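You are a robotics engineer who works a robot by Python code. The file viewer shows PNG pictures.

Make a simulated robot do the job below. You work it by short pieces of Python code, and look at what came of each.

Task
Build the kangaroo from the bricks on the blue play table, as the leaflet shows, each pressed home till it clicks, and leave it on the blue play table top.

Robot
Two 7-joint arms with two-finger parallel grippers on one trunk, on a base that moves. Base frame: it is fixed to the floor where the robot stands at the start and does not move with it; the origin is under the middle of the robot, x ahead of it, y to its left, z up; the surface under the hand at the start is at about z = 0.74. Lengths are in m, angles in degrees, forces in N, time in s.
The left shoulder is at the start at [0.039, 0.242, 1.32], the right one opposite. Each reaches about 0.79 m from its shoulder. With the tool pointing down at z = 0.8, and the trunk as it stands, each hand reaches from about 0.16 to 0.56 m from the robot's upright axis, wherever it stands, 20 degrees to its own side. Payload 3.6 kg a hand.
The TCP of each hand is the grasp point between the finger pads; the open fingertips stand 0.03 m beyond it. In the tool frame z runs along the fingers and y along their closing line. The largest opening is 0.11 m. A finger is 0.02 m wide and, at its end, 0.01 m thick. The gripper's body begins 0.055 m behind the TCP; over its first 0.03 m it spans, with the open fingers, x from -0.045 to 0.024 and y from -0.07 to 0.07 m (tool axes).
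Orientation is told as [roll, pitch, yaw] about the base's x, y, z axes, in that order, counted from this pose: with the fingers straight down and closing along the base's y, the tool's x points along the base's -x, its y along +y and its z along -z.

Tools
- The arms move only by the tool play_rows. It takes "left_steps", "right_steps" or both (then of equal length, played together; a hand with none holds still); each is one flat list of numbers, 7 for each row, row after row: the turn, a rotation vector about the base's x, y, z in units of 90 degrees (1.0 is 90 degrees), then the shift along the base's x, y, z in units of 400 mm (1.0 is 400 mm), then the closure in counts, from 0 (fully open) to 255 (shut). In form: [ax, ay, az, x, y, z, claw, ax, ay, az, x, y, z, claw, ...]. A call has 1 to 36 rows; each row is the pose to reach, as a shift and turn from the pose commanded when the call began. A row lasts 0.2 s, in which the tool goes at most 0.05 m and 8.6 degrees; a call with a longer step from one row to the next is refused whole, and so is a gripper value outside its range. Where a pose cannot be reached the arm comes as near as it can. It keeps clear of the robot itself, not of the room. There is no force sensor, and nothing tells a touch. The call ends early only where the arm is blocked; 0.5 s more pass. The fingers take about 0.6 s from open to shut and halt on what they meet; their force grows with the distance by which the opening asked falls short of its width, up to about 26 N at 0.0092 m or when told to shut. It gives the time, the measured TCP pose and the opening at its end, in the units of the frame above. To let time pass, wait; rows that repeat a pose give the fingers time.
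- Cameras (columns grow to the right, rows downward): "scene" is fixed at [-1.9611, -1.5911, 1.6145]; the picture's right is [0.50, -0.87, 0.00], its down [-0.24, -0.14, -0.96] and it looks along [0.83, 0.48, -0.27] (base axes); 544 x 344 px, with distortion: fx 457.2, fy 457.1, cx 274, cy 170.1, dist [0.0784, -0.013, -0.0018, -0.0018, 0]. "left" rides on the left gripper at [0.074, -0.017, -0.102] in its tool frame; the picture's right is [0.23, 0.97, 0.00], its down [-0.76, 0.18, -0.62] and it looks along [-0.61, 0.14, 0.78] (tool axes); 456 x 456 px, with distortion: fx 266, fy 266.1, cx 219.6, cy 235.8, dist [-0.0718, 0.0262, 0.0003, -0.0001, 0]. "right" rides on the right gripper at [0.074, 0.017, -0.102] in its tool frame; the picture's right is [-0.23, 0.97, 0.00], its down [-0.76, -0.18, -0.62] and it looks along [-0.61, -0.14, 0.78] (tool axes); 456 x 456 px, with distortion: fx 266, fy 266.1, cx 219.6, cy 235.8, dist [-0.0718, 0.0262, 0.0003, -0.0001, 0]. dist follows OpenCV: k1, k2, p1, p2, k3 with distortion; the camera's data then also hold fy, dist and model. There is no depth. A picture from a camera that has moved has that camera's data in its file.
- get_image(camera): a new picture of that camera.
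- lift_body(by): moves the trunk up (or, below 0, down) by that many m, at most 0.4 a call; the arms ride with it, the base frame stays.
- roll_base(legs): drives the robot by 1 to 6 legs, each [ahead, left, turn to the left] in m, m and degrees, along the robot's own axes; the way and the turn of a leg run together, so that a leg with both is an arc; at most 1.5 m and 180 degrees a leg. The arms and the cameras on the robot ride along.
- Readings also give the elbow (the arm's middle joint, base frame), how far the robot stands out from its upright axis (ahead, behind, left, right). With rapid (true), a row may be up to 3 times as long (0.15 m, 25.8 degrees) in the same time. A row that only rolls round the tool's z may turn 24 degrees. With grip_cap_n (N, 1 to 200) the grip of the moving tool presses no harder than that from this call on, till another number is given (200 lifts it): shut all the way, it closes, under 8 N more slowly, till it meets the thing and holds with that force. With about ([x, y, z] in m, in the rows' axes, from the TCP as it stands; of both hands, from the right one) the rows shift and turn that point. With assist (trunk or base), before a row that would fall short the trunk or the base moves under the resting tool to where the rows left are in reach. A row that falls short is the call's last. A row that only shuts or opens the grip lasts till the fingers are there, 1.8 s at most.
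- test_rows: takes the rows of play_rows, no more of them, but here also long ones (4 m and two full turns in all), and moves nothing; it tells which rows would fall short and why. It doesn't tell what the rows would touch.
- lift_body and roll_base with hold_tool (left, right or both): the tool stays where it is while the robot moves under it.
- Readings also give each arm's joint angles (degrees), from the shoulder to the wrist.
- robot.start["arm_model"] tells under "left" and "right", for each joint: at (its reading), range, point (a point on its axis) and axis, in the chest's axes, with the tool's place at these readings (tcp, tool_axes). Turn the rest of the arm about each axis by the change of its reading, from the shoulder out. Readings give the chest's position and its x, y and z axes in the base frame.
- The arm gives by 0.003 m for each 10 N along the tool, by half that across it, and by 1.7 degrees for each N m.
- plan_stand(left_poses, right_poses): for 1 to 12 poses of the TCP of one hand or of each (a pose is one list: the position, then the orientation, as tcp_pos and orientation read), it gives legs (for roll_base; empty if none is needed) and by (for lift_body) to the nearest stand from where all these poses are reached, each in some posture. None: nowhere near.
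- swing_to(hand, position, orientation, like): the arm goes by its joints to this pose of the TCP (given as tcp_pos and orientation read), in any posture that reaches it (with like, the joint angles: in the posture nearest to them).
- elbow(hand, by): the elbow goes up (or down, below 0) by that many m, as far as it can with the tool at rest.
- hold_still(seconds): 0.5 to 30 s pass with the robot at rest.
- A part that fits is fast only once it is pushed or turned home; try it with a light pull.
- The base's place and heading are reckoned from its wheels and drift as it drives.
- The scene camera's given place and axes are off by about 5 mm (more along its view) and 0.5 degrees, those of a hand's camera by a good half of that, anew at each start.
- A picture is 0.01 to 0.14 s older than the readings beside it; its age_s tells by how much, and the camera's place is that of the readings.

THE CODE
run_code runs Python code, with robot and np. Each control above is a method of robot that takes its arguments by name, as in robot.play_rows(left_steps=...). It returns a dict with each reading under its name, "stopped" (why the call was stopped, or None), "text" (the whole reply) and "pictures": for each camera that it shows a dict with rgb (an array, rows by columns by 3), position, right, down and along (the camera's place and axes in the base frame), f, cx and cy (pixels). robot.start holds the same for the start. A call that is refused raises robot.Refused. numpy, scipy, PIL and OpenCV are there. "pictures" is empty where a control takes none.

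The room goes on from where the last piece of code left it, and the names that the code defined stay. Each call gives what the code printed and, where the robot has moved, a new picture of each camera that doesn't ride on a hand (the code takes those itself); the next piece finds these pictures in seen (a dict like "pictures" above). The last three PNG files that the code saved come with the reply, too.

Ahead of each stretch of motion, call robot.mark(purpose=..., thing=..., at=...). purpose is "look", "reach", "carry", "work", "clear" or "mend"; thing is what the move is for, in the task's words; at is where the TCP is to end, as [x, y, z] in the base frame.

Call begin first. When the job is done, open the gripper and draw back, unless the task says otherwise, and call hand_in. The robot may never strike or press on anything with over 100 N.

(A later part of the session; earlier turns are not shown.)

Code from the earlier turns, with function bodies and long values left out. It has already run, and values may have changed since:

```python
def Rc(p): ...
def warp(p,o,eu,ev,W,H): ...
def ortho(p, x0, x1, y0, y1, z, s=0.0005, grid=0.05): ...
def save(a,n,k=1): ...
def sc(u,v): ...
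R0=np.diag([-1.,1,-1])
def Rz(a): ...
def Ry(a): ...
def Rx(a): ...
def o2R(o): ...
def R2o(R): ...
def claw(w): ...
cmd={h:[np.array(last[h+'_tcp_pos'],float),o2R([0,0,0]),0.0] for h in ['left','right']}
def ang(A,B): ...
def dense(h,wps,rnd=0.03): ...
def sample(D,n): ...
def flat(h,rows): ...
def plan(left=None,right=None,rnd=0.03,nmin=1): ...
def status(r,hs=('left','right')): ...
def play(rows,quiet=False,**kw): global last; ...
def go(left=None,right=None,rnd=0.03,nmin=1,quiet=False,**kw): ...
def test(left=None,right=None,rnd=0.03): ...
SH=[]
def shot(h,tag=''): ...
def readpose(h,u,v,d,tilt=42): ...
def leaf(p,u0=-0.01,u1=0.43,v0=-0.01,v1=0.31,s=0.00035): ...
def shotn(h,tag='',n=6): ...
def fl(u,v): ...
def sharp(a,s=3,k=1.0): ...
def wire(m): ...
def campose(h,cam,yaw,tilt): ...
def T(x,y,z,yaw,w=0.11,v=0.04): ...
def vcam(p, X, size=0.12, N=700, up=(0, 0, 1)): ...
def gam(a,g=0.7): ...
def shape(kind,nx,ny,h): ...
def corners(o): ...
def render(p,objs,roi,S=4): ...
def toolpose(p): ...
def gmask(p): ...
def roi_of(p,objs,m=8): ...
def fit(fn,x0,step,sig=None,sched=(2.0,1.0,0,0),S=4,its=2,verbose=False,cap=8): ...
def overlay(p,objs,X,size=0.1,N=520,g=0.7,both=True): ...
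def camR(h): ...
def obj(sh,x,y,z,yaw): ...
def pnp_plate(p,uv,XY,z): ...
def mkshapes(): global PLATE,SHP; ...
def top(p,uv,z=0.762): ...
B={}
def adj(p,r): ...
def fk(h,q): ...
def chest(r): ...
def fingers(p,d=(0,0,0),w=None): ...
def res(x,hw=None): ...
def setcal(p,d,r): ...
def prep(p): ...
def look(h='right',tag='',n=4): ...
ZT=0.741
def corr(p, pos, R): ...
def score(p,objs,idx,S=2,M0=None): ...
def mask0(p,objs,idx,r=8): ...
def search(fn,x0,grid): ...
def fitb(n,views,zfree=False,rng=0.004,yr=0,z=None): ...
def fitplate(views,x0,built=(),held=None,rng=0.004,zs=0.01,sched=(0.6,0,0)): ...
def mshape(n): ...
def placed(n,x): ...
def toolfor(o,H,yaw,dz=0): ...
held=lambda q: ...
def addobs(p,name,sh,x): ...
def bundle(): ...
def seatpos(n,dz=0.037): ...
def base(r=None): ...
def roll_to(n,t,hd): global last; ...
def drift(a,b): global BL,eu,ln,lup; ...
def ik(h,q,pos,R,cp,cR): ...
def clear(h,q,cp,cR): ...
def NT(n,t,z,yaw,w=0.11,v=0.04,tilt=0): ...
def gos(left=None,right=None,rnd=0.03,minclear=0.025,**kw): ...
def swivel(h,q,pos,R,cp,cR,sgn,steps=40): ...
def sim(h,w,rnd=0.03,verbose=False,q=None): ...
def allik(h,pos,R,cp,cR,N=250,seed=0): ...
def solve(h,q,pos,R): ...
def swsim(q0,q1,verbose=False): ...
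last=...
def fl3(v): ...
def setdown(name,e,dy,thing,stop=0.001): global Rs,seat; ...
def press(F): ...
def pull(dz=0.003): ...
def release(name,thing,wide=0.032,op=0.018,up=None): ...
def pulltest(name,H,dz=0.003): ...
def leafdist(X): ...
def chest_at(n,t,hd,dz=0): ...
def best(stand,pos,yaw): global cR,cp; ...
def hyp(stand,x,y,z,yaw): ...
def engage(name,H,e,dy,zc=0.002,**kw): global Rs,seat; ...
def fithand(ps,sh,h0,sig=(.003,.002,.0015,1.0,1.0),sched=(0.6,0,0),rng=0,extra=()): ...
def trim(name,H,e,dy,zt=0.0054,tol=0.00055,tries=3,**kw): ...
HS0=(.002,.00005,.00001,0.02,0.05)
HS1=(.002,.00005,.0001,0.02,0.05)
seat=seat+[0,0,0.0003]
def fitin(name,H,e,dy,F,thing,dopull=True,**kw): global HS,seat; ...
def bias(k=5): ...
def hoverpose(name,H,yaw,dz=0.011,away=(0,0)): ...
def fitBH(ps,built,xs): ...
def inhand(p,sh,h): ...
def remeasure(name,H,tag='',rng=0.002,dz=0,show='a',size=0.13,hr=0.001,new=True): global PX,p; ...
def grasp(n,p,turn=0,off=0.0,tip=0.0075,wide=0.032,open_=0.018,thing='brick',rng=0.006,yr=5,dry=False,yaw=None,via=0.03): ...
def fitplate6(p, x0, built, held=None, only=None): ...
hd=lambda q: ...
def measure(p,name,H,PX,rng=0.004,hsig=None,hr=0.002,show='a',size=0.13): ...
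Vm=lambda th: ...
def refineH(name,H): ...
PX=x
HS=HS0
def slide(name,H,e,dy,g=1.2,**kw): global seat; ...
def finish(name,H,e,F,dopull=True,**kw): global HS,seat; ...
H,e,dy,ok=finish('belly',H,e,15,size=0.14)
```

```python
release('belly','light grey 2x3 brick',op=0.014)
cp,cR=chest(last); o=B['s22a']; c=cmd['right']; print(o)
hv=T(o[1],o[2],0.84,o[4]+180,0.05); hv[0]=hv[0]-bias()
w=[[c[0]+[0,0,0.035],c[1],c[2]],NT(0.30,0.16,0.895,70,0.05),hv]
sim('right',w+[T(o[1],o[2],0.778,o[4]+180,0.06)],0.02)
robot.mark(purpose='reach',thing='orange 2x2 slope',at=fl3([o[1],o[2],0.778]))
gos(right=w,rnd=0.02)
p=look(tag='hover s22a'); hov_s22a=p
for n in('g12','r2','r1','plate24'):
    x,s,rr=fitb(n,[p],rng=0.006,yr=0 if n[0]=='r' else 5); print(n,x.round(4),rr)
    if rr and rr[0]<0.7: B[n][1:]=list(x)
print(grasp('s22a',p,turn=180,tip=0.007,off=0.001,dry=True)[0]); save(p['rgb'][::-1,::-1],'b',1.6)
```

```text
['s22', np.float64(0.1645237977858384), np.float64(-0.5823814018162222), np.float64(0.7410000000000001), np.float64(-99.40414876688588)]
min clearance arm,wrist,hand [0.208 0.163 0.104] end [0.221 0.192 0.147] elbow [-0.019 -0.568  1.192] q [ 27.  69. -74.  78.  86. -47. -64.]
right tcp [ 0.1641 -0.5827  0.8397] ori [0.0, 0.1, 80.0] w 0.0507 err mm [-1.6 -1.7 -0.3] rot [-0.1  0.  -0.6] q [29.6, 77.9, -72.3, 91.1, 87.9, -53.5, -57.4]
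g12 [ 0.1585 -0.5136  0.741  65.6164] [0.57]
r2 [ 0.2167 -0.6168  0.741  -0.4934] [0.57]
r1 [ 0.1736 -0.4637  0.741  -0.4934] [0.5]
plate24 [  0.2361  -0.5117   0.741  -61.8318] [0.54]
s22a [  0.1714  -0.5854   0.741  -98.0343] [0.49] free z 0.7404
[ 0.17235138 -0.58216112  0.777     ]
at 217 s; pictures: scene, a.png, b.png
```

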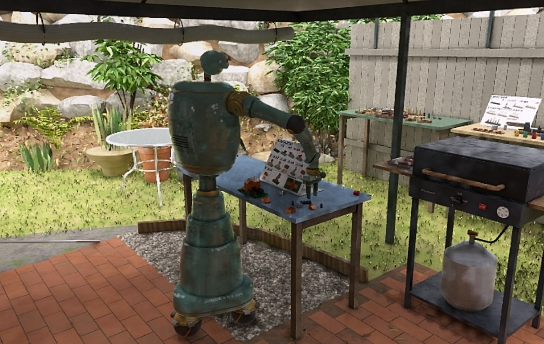

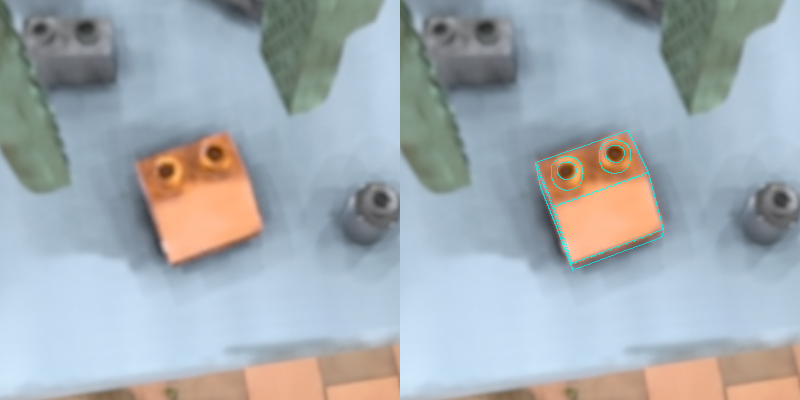

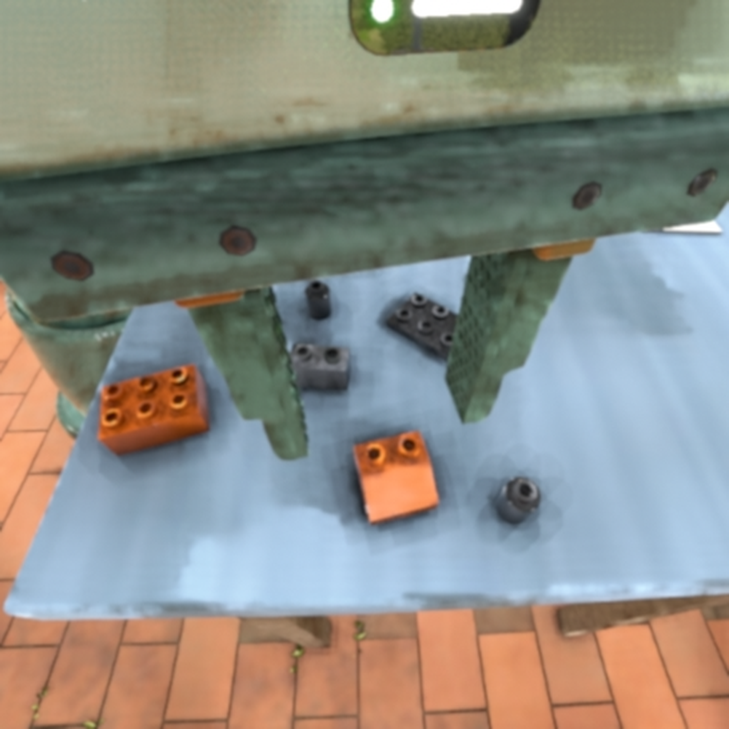

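```python
import inspect
H=grasp('s22a',p,turn=180,tip=0.007,off=0.001,open_=0.014,thing='orange 2x2 slope')
pos,R=hoverpose('backsl',H,PX[3]+360,dz=0.009,away=(-0.0035,0))
print(pos, cmd['right'][0], last['right_joints'] if 'right_joints' in last else [k for k in last])
```

```text
s22a [  0.1714  -0.5855   0.741  -98.1534] [0.49] free z 0.7404
right tcp [ 0.1726 -0.5837  0.7769] ori [0.3, -0.1, 81.4] w 0.0305 err mm [ 0.3 -1.5 -0.1] rot [ 0.1  0.3 -0.4] q [27.5, 67.4, -72.6, 76.5, 87.3, -49.0, -65.7]
in hand [ 5.000000e-04  5.000000e-04  3.740000e-02 -3.471000e-01 -1.799566e+02] [0.5]
[ 0.24638242 -0.13114392  0.87003071] [ 0.1723334  -0.58218221  0.777     ] ['stopped', 'text', 'clock', 'left_tcp_pos', 'left_orientation', 'left_width', 'left_joint angles', 'left_elbow', 'right_tcp_pos', 'right_orientation', 'right_width', 'right_joint angles', 'right_elbow', "right joints allow a turn about the tool's z of", 'trunk travel left (down, up)', 'robot x, y, heading', 'stands out', 'chest position', 'chest axes', 'pictures']
at 219 s; pictures: scene, a.png, b.png
```

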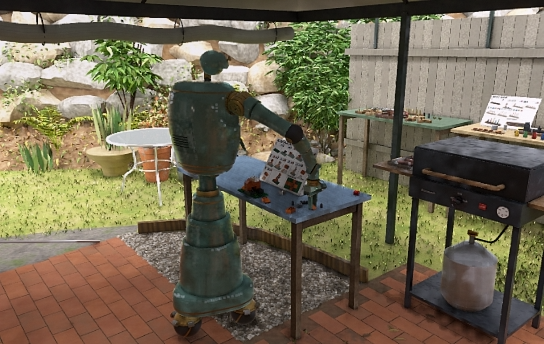

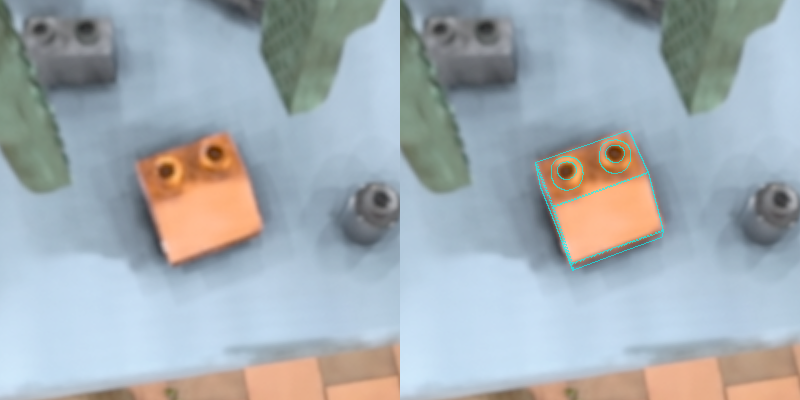

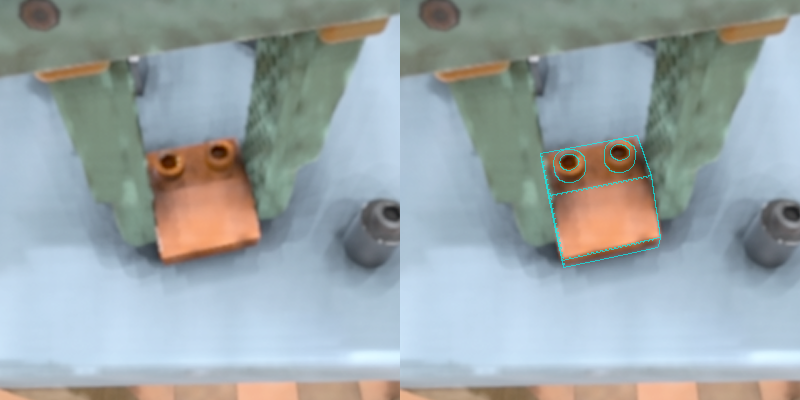

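```python
c=cmd['right']
w=[[c[0]+[0,0,0.06],c[1],255,0.035],
   [np.array([0.215,-0.40,0.89]),Rz(160)@R0,255,0.045],
   [pos+[-0.002,-0.02,0.04],Rz(PX[3]+355)@R0,255,0.04],
   [pos+[0,0,0.02],R,255,0.02],[pos,R,255,0.012]]
cp,cR=chest(last)
print(sim('right',w,0.03))
print(test(right=w)['text'][:600] if isinstance(test(right=w),dict) else '')
```

```text
min clearance arm,wrist,hand [0.2   0.155 0.104] end [0.259 0.223 0.161] elbow [ 0.154 -0.403  1.101] q [  47.   22.  -89.  105.   77. -104. -139.]
[  47.2883455    21.84743674  -88.9330422   105.23917616   77.17150095
 -103.90612919 -139.48934664]
28 rows: every row is in reach
at 219 s; pictures: scene
```

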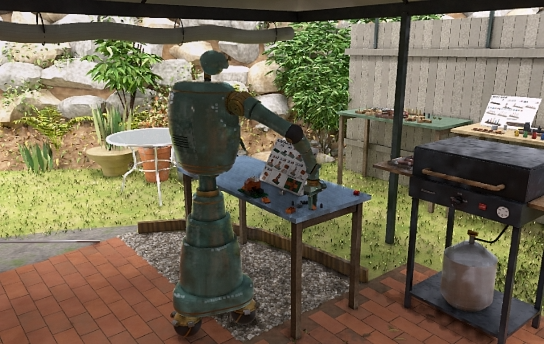

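```python
robot.mark(purpose='carry',thing='orange 2x2 slope',at=fl3(pos-[0,0,0.009]))
gos(right=w,rnd=0.03)
HS=HS0; H,e,dy=remeasure('backsl',H,'hover',rng=0.004,size=0.15,show='c'); H,e,dy=refineH('backsl',H)
```

```text
right tcp [ 0.2457 -0.1344  0.8713] ori [0.4, 0.0, -113.1] w 0.0305 err mm [-0.7 -3.3  1.3] rot [-0.2 -0.4 -0.6] q [47.9, 22.2, -89.6, 106.0, 77.0, -103.8, -138.2]
plate [   0.2406   -0.1515    0.7419 -112.6739] [ 0.03 -0.07] [0.56] hand [0.0004 0.0374] [0.56] | off [-2.16 -1.79  8.72] yaw -0.21 (-0) pt-cmd [-1.3 -3.   1.6]
H z: planned 37.4, reading 38.2, grip picture 38.0, hover picture 37.0 -> 37.5
plate [   0.2406   -0.1514    0.742  -112.656 ] [-0.1  -0.06] [0.55] hand [0.0004 0.0375] [0.56] | off [-1.95 -1.8   8.56] yaw -0.24 (-0) pt-cmd [-1.3 -3.   1.6]
at 225 s; pictures: scene, c.png
```

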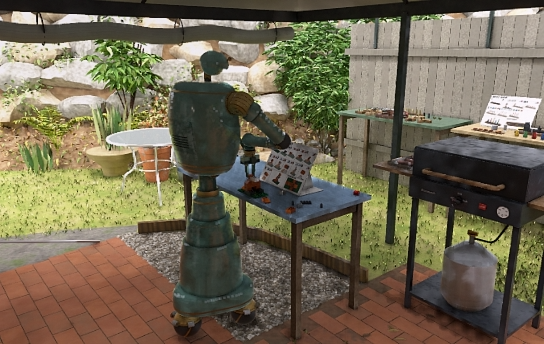

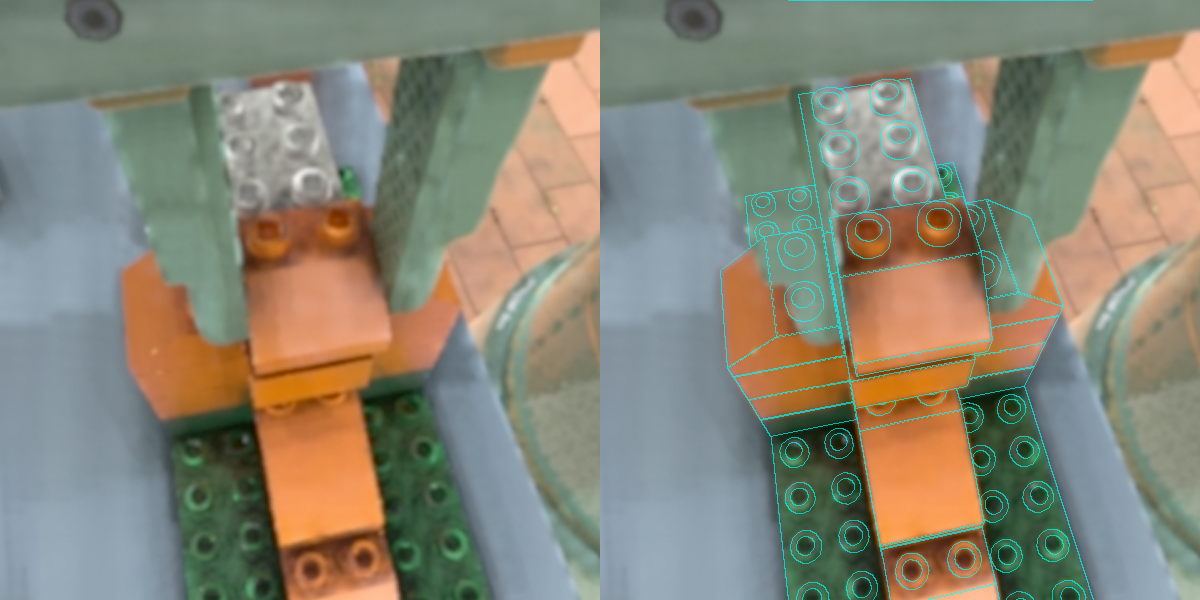

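```python
print(e, Rz(PX[3]).T@e)
```

```text
[-0.00090689  0.00248767  0.00855732] [-0.00194637 -0.00179516  0.00855732]
at 225 s; pictures: none, as the robot has not moved
```

```python
H,e,dy,ok=fitin('backsl',H,e,dy,17,'orange 2x2 slope',size=0.15); print(ok)
```

```text
plate [   0.2405   -0.1519    0.7413 -112.468 ] [ 0.04 -0.22] [0.54] hand [0.0005 0.0375] [0.55] | off [-0.56  0.9   6.21] yaw -0.38 (-0) pt-cmd [-0.2 -3.7  1.7]
plate [   0.2404   -0.152     0.7411 -112.6201] [ 0.   -0.36] [0.55] hand [0.0005 0.0375] [0.55] | off [-0.57  0.03  5.63] yaw 0.16 (0) pt-cmd [-0.1 -3.2  1.7]
plate [   0.2405   -0.1523    0.7423 -112.5654] [ 0.11 -0.22] [0.53] hand [0.0005 0.0375] [0.54] | off [-0.02 -0.47  5.54] yaw 0.15 (0) pt-cmd [-0.7 -3.5  3.1]
right tcp [ 0.2452 -0.136   0.8638] ori [0.1, -0.4, -112.6] w 0.0305 err mm [-1.4 -2.1  1.3] rot [-0.4  0.1 -0.5] q [47.6, 22.1, -89.8, 104.7, 76.7, -103.0, -139.7]
plate [   0.2404   -0.1514    0.7412 -112.5068] [-0.11 -0.32] [0.55] hand [0.0004 0.0375] [0.57] | off [-0.15  0.34  2.95] yaw 0.04 (0) pt-cmd [-0.2 -2.6  2.8]
right tcp [ 0.2452 -0.1344  0.8599] ori [0.3, -0.3, -112.6] w 0.0305 err mm [-1.4 -0.5  4.5] rot [-0.4 -0.2 -0.5] q [47.3, 22.0, -89.9, 104.2, 76.1, -102.2, -140.4]
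plate [   0.2398   -0.1522    0.7416 -112.4708] [-0.   -0.27] [0.55] hand [0.0003 0.0375] [0.6] | off [-0.16  0.23 -0.24] yaw 0.07 (0) pt-cmd [-0.9 -3.2  7.1]
travel 3.19
right tcp [ 0.2455 -0.1361  0.8618] ori [-0.1, -0.5, -112.7] w 0.0305 err mm [-1.1 -2.2 -1.3] rot [-0.4  0.3 -0.6] q [47.6, 22.2, -89.9, 104.6, 76.6, -102.6, -140.1]
plate [   0.2398   -0.1517    0.743  -112.434 ] [ 0.09 -0.23] [0.54] hand [0.0003 0.0375] [0.61] | off [-0.35  0.2  -0.12] yaw 0.08 (0) pt-cmd [-0.9 -2.5  0.9]
FAST
True
at 229 s; pictures: scene, a.png, b.png, c.png
```

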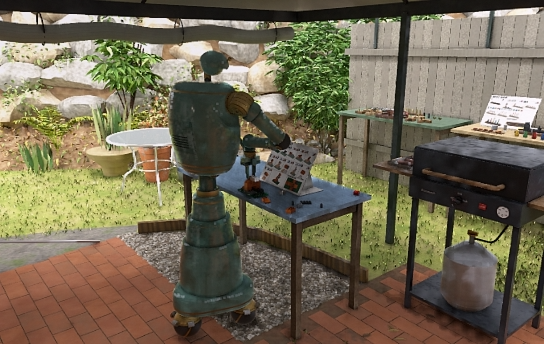

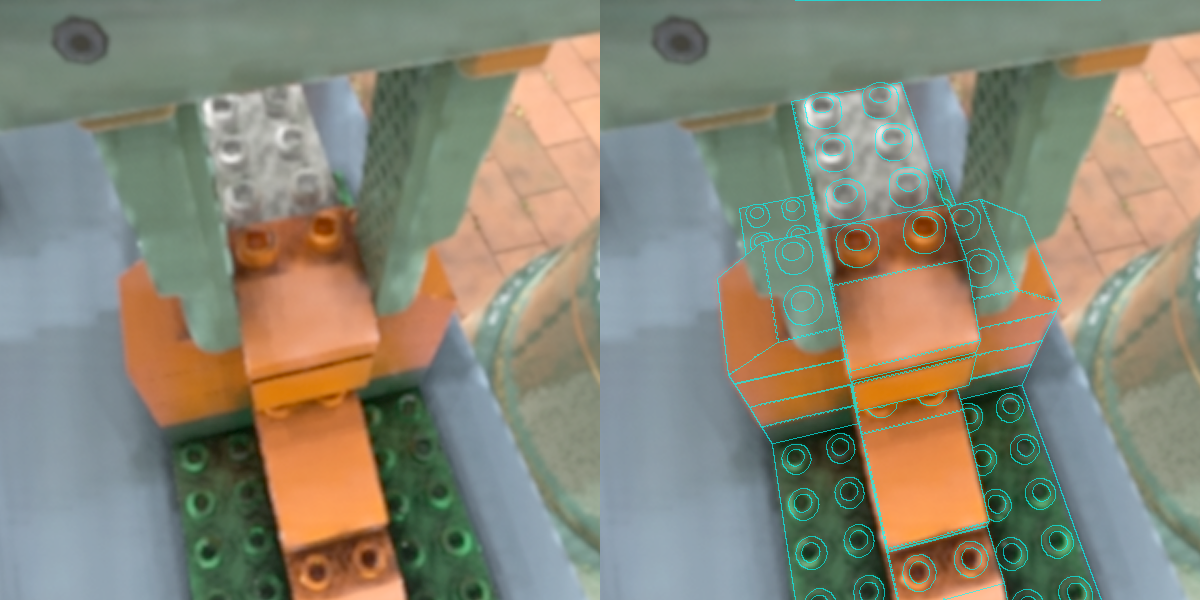

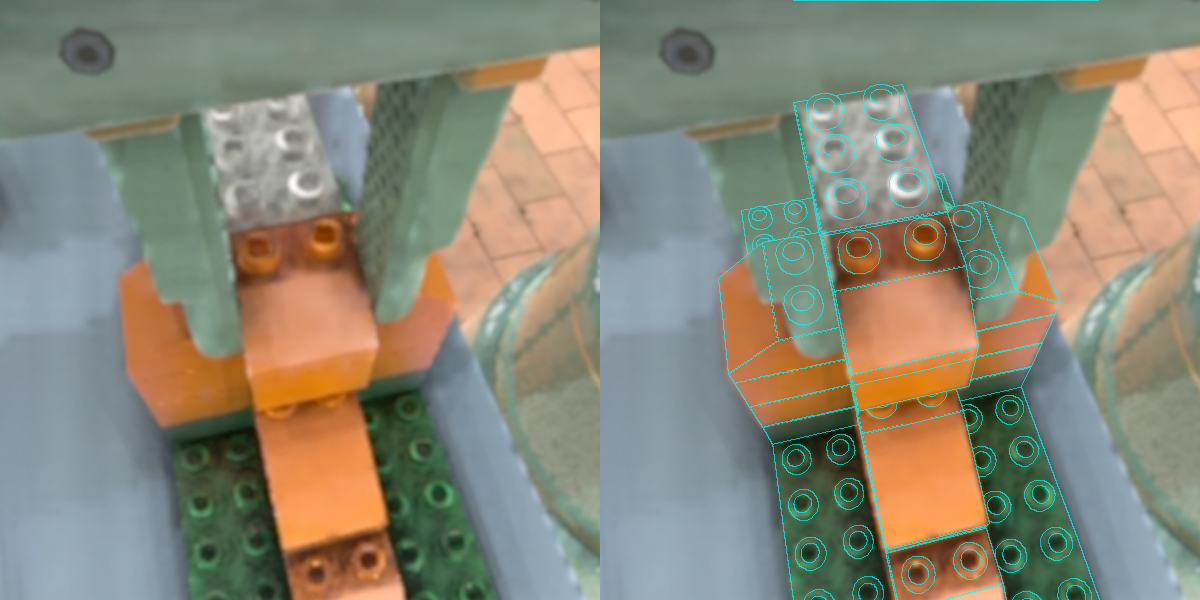

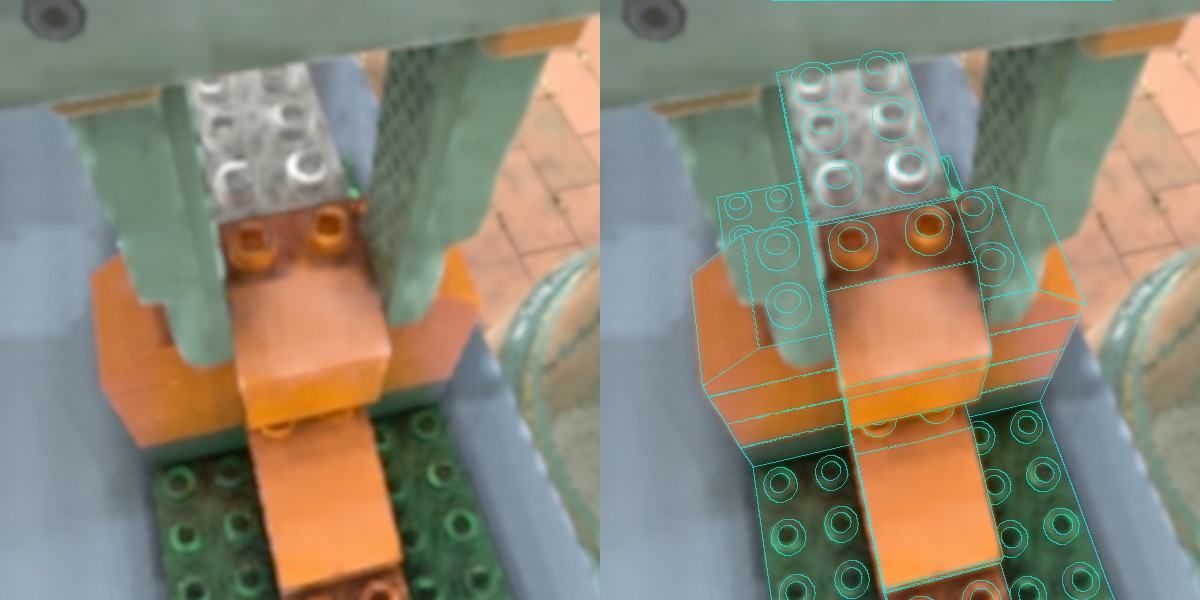

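```python
print([q['tag'] for q in SH][-20:])
ph=[q for q in SH if 's22a' in q['tag']][0]; print(ph['tag'])
save(ortho(ph,0.0,0.3,-0.68,-0.38,ZT+0.019,s=0.0005),'a')
pl=look('left',tag='left obs')
save(ortho(pl,0.15,0.5,-0.3,0.08,ZT+0.019,s=0.0005),'b')
save(pl['rgb'],'c',1.6)
```

```text
['standD', 'standD', 'hover lg23', 'grip lg23', 'hover belly', 'trim belly', 'trim belly', 'set belly', 'slide belly', 'press belly', 'pull belly', 'hover s22a', 'grip s22a', 'hover backsl', 'trim backsl', 'trim backsl', 'trim backsl', 'set backsl', 'press backsl', 'pull backsl']
hover s22a
at 229 s; pictures: a.png, b.png, c.png
```

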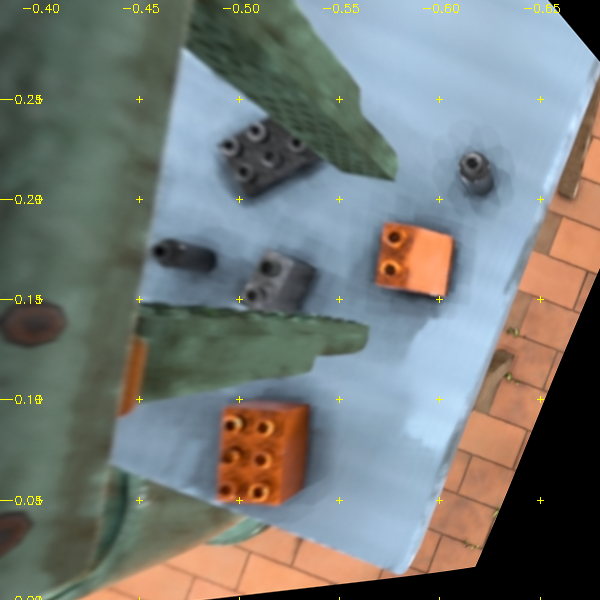

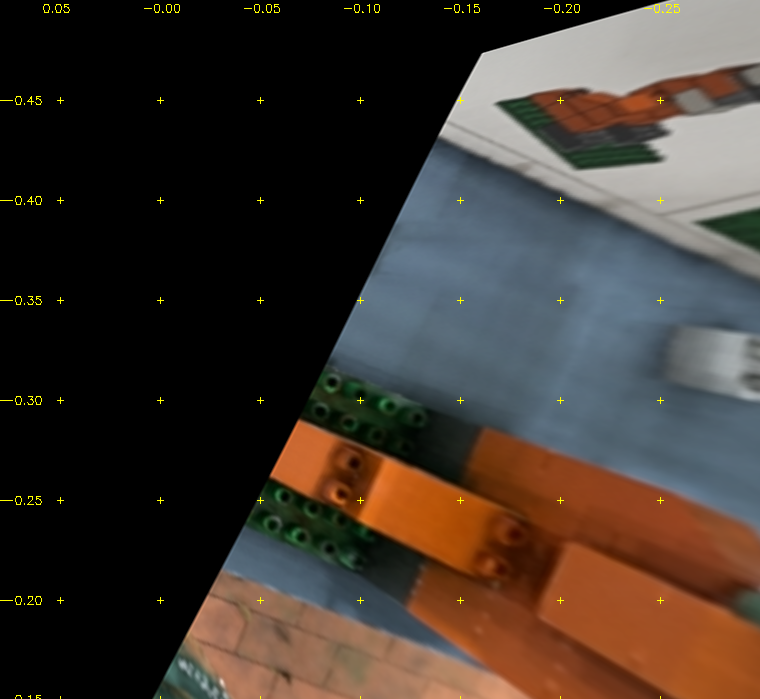

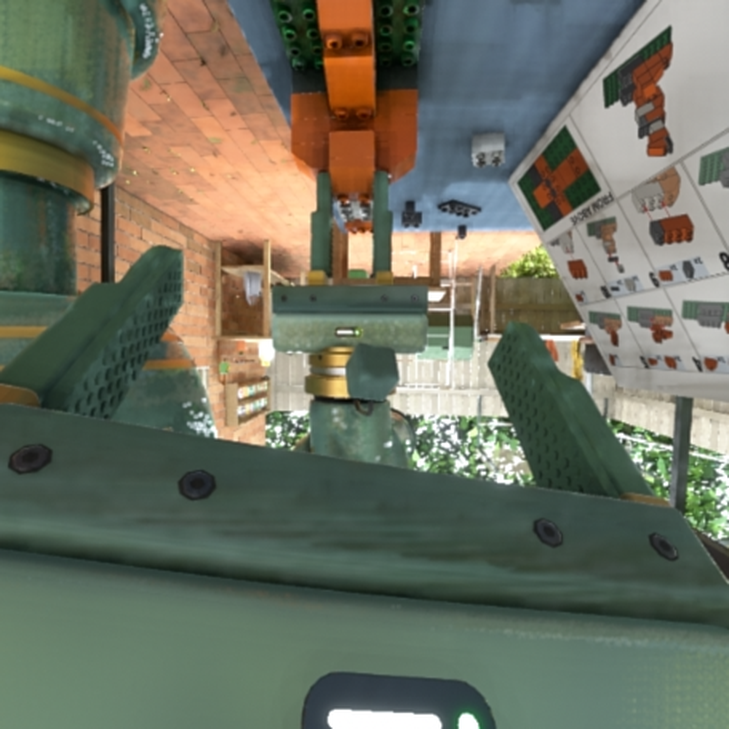

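```python
B['o23r']=['23',0.072,-0.505,ZT,0.0]
x,s,rr=fitb('o23r',[ph],rng=0.008,yr=10); B['o23r'][1:]=list(x); print(x.round(4),rr)
save(overlay(ph,[obj(SHP['23'],*x)],x[:3]+[0,0,.01],0.13,400),'a')
release('backsl','orange 2x2 slope',op=0.012)
c=cmd['right']; b=B['g12']
hv=T(b[1],b[2],0.84,b[4],0.05,0.045); hv[0]-=bias()
w=[[c[0]+[0,0,0.04],c[1],claw(0.044),0.025],
   [np.array([0.21,-0.32,0.90]),Rz(160)@R0,claw(0.05),0.045],hv]
cp,cR=chest(last); print(sim('right',w,0.03))
robot.mark(purpose='reach',thing='grey 1x2 brick',at=fl3([b[1],b[2],0.776]))
gos(right=w,rnd=0.025)
p=look(tag='hover g12')
print(grasp('g12',p,turn=0,tip=0.0045,off=0.0,open_=0.014,thing='grey 1x2 brick',dry=True))
save(p['rgb'],'b',1.5)
```

```text
[ 0.0722 -0.5056  0.741  -4.0724] [0.58]
min clearance arm,wrist,hand [0.217 0.172 0.112] end [0.225 0.186 0.135] elbow [-0.04  -0.582  1.227] q [ 26.  77. -71. 104.  76. -58. -23.]
[ 26.00627229  76.82230502 -70.75167596 104.18953406  75.60200491
 -58.05105147 -23.42354178]
Traceback (most recent call last):
  File "code112", line 11, in <module>
    gos(right=w,rnd=0.025)
    ~~~^^^^^^^^^^^^^^^^^^^
  File "code36", line 8, in gos
    if 'every row is in reach' not in r['text']: raise RuntimeError('not moved: '+r['text'])
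                                                 ^^^^^^^^^^^^^^^^^^^^^^^^^^^^^^^^^^^^^^^^^^^
RuntimeError: not moved: right hand would fall short: row 26, 27 (row 26: joint 3, 7 at its end (1 is at the shoulder); short by 0.007 m and 200.0 degrees; another posture of the arm reaches the last pose; with assist the robot looks for a place from which the rows are in reach)
at 230 s; pictures: scene, a.png
```

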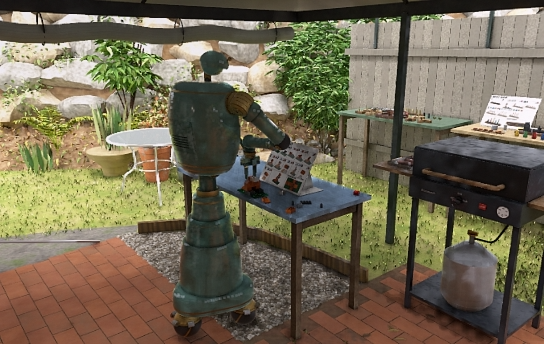

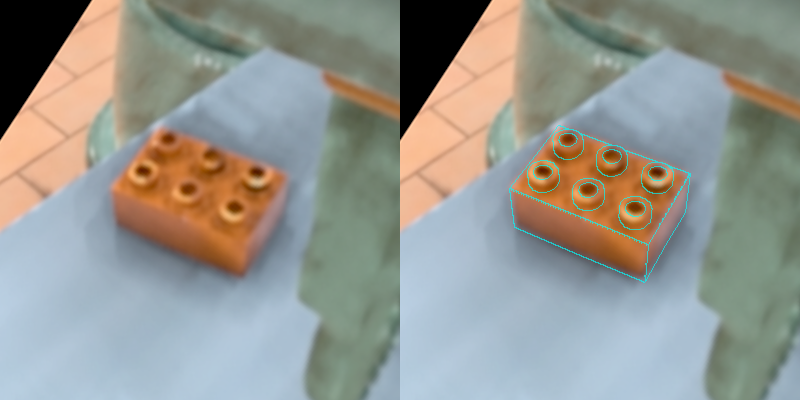

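```python
hv=T(b[1],b[2],0.84,70,0.05,0.045); hv[0]-=bias()
w=[[c[0]+[0,0,0.04],c[1],claw(0.044),0.025],
   [np.array([0.21,-0.32,0.90]),Rz(160)@R0,claw(0.05),0.045],hv]
robot.mark(purpose='reach',thing='grey 1x2 brick',at=fl3([b[1],b[2],0.776]))
gos(right=w,rnd=0.025)
p=look(tag='hover g12')
print(grasp('g12',p,turn=0,tip=0.0045,off=0.0,open_=0.014,thing='grey 1x2 brick',dry=True))
save(p['rgb'],'b',1.5)
```

```text
right tcp [ 0.1596 -0.5123  0.8414] ori [0.2, -0.3, 69.8] w 0.0502 err mm [ 0.5 -1.9  1.4] rot [ 0.4  0.1 -0.2] q [25.7, 77.0, -70.4, 103.8, 76.4, -57.8, -28.5]
g12 [ 0.1546 -0.5116  0.741  69.2342] [0.91] free z 0.7407
Traceback (most recent call last):
  File "code113", line 7, in <module>
    print(grasp('g12',p,turn=0,tip=0.0045,off=0.0,open_=0.014,thing='grey 1x2 brick',dry=True))
          ~~~~~^^^^^^^^^^^^^^^^^^^^^^^^^^^^^^^^^^^^^^^^^^^^^^^^^^^^^^^^^^^^^^^^^^^^^^^^^^^^^^^
  File "code82", line 13, in grasp
    if rr[0]>0.8 or abs(xz[2]-ZT)>0.006: raise RuntimeError('doubtful fit')
                                         ^^^^^^^^^^^^^^^^^^^^^^^^^^^^^^^^^^
RuntimeError: doubtful fit
at 235 s; pictures: scene, a.png
```

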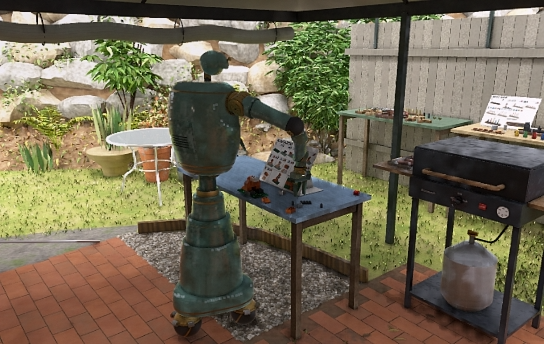

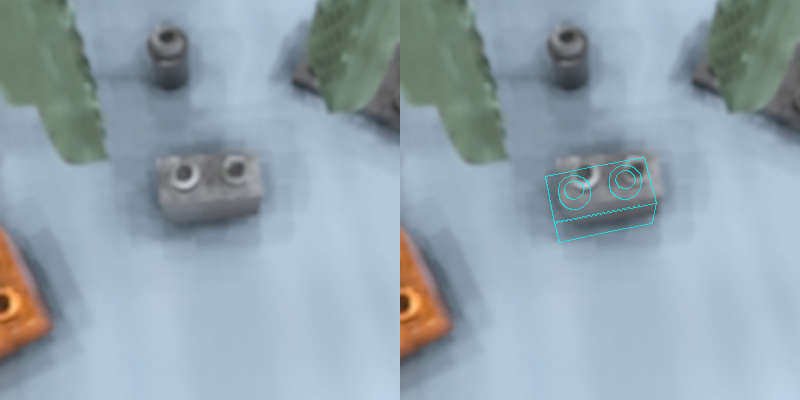

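```python
B['g12'][1:]=[0.159,-0.508,ZT,62]
x,s,rr=fitb('g12',[p],rng=0.008,yr=10); print(x.round(4),rr); B['g12'][1:]=list(x)
print(grasp('g12',p,turn=0,tip=0.0045,off=0.0,open_=0.014,thing='grey 1x2 brick',dry=True,rng=0.003))
save(p['rgb'],'b',1.5)
```

```text
[ 0.1597 -0.51    0.741  61.9093] [0.68]
g12 [ 0.1597 -0.51    0.741  61.8374] [0.68] free z 0.7444
(array([ 0.16019543, -0.50838766,  0.7745    ]), array([[-0.47197599, -0.8816114 ,  0.        ],
       [-0.8816114 ,  0.47197599,  0.        ],
       [ 0.        ,  0.        , -1.        ]]))
at 235 s; pictures: a.png, b.png
```

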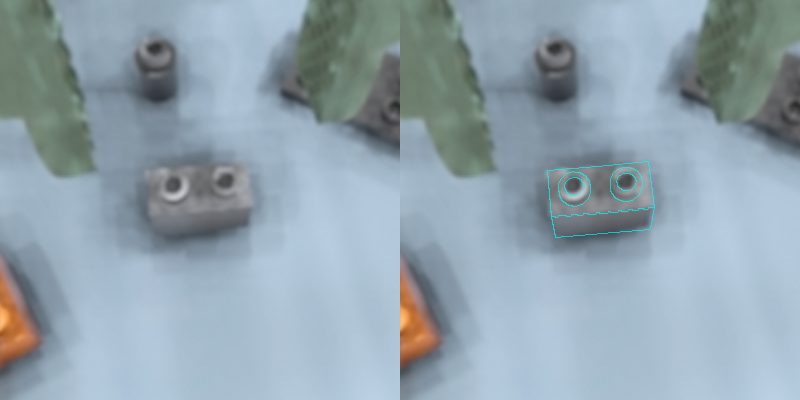

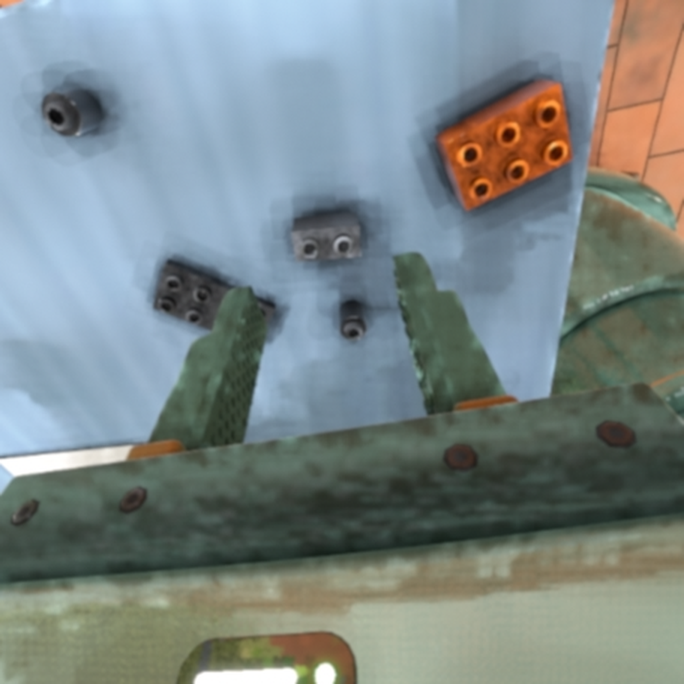

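```python
p_g12=p
H=grasp('g12',p,turn=0,tip=0.0045,off=0.0,open_=0.014,thing='grey 1x2 brick',rng=0.003)
```

```text
g12 [ 0.1597 -0.51    0.741  61.9015] [0.68] free z 0.7441
right tcp [ 0.1592 -0.5103  0.7738] ori [0.2, 0.0, 61.5] w 0.0309 err mm [-1.  -1.9 -0.7] rot [ 0.1  0.2 -0.4] q [22.7, 67.1, -71.3, 90.7, 71.7, -52.2, -24.4]
in hand [ 2.000e-04  4.000e-04  3.490e-02 -3.508e-01  4.230e-02] [0.6]
at 238 s; pictures: scene, a.png, b.png
```

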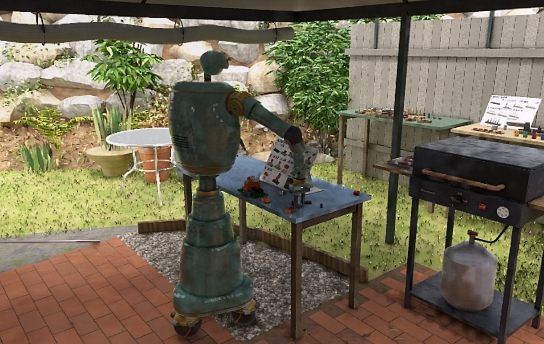

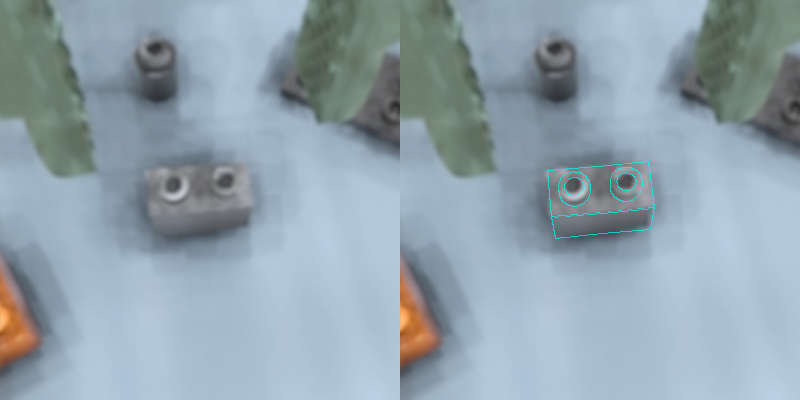

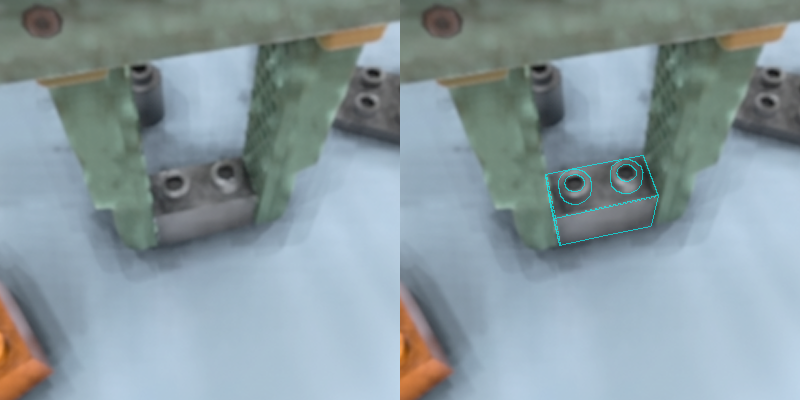

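```python
pos,R=hoverpose('g12',H,PX[3]+180,dz=0.009)
c=cmd['right']
w=[[c[0]+[0,0,0.06],c[1],255,0.035],
   [pos+[-0.02,-0.06,0.03],R,255,0.045],
   [pos+[0,0,0.015],R,255,0.02],[pos,R,255,0.012]]
robot.mark(purpose='carry',thing='grey 1x2 brick',at=fl3(pos-[0,0,0.009]))
gos(right=w,rnd=0.03)
HS=HS0; H,e,dy=remeasure('g12',H,'hover',rng=0.004,size=0.15,show='c'); H,e,dy=refineH('g12',H)
```

```text
right tcp [ 0.2247 -0.1881  0.8886] ori [0.1, -0.2, 67.2] w 0.0309 err mm [-0.7 -2.2  1.2] rot [ 0.2  0.  -0.3] q [38.6, 32.7, -78.0, 116.5, 77.5, -111.3, 37.8]
plate [   0.2373   -0.1495    0.7396 -112.4763] [-0.01  0.01] [0.57] hand [0.0002 0.0349] [0.53] | off [ 0.03  0.9  10.73] yaw -0.14 (180) pt-cmd [-2.1 -1.1  0.7]
H z: planned 34.9, reading 35.5, grip picture 35.1, hover picture 35.2 -> 35.0
plate [   0.2372   -0.1495    0.7397 -112.4574] [0.   0.03] [0.58] hand [0.0001 0.035 ] [0.54] | off [-0.09  0.88 10.48] yaw -0.17 (180) pt-cmd [-2.1 -1.1  0.7]
at 241 s; pictures: scene, c.png
```

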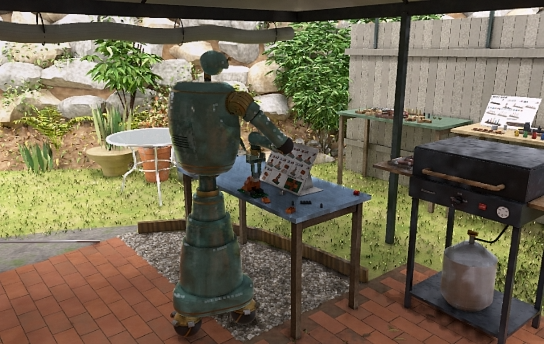

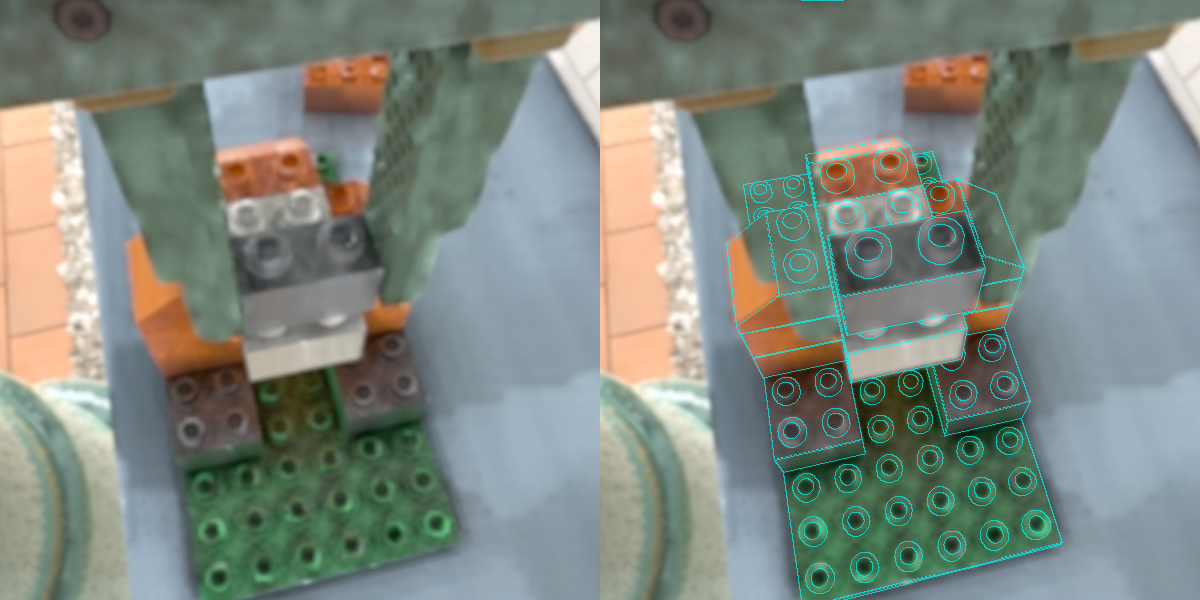

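```python
p_left23=p
H,e,dy,ok=fitin('g12',H,e,dy,9,'grey 1x2 brick',size=0.15); print(ok)
```

```text
plate [   0.2373   -0.1498    0.7405 -112.4523] [0.09 0.01] [0.58] hand [0.0001 0.035 ] [0.61] | off [-0.6  -0.28  4.89] yaw -0.11 (180) pt-cmd [-2.3 -0.7  1. ]
plate [   0.2376   -0.1493    0.7408 -112.4239] [0.05 0.07] [0.59] hand [0.    0.035] [0.59] | off [-0.59 -0.13  5.82] yaw -0.22 (180) pt-cmd [-2.   0.1  1.7]
plate [   0.2385   -0.1499    0.7411 -112.4719] [-0.03  0.08] [0.59] hand [0.0001 0.035 ] [0.6] | off [-0.2   0.24  5.21] yaw 0.27 (-180) pt-cmd [-0.8 -0.5  1.8]
right tcp [ 0.2237 -0.1879  0.8821] ori [0.2, -0.2, 67.6] w 0.0309 err mm [-0.9 -1.3  2.7] rot [ 0.3  0.1 -0.4] q [37.9, 32.6, -78.2, 115.5, 76.2, -110.1, 36.2]
plate [   0.2376   -0.1508    0.7403 -112.4787] [ 0.01 -0.03] [0.58] hand [0.0001 0.035 ] [0.55] | off [0.17 0.16 3.59] yaw 0.29 (-180) pt-cmd [-1.7 -1.7  2.4]
right tcp [ 0.2226 -0.188   0.8811] ori [0.4, -0.4, 67.8] w 0.0309 err mm [-2.  -1.4  6.4] rot [ 0.5  0.2 -0.2] q [37.9, 32.7, -78.1, 115.3, 76.2, -109.8, 35.7]
plate [   0.2367   -0.1517    0.7404 -112.4987] [ 0.4  -0.31] [0.58] hand [0.    0.035] [0.61] | off [0.06 0.19 2.81] yaw 0.50 (-179) pt-cmd [-2.6 -2.6  6.4]
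travel 0.79
NOT HOME
False
at 244 s; pictures: scene, a.png, b.png
```

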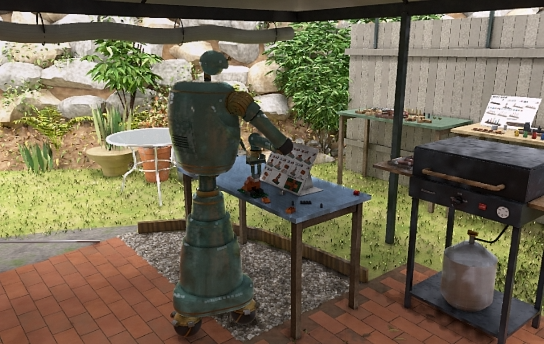

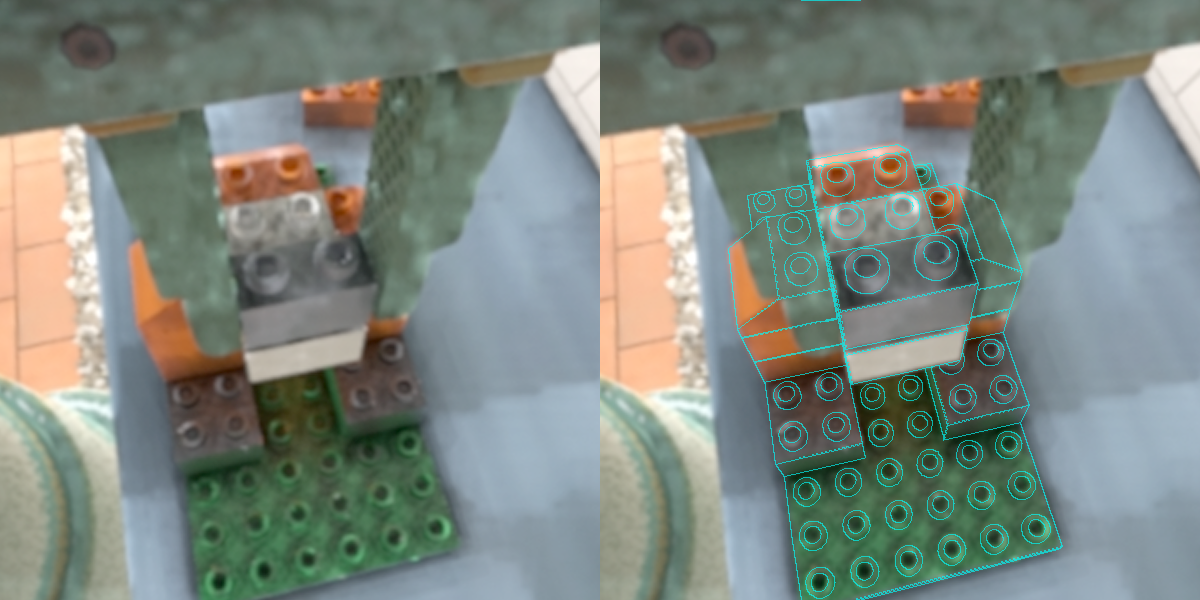

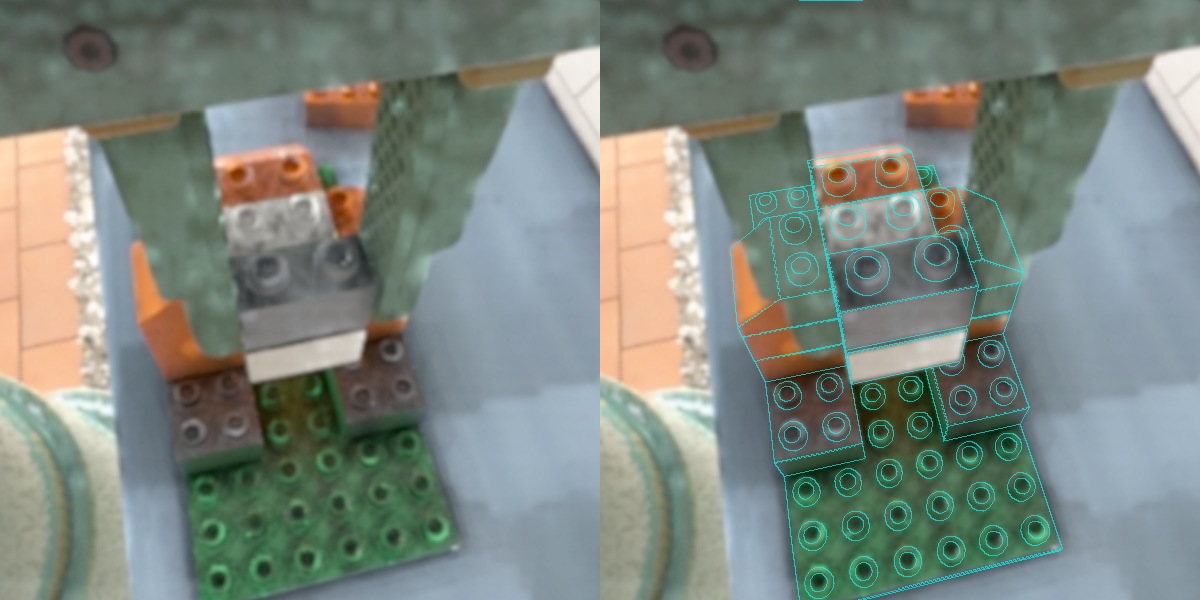

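```python
tg=placed('g12',PX)
qs=[q for q in SH if q['tag'] in('set g12','press g12')]
pn=look(tag='check g12')
import itertools
ims=[]
for q in qs+[pn]:
    im=overlay(q,[],tg[2]+Rz(PX[3])@[0.008,0,0],0.06,400); ims.append(im[:,:400]); print(q['tag'],q['pt'].round(4),(q['pt']-q['cmd'][0]).round(4))
save(np.hstack(ims),'a')
pl=look('left',tag='left obs'); save(pl['rgb'][:220,120:330],'b',4)
```

```text
set g12 [ 0.2229 -0.1883  0.8818] [-0.0017 -0.0017  0.0024]
press g12 [ 0.222  -0.1892  0.8811] [-0.0026 -0.0026  0.0064]
check g12 [ 0.222  -0.1892  0.8811] [-0.0026 -0.0026  0.0064]
at 244 s; pictures: a.png, b.png
```

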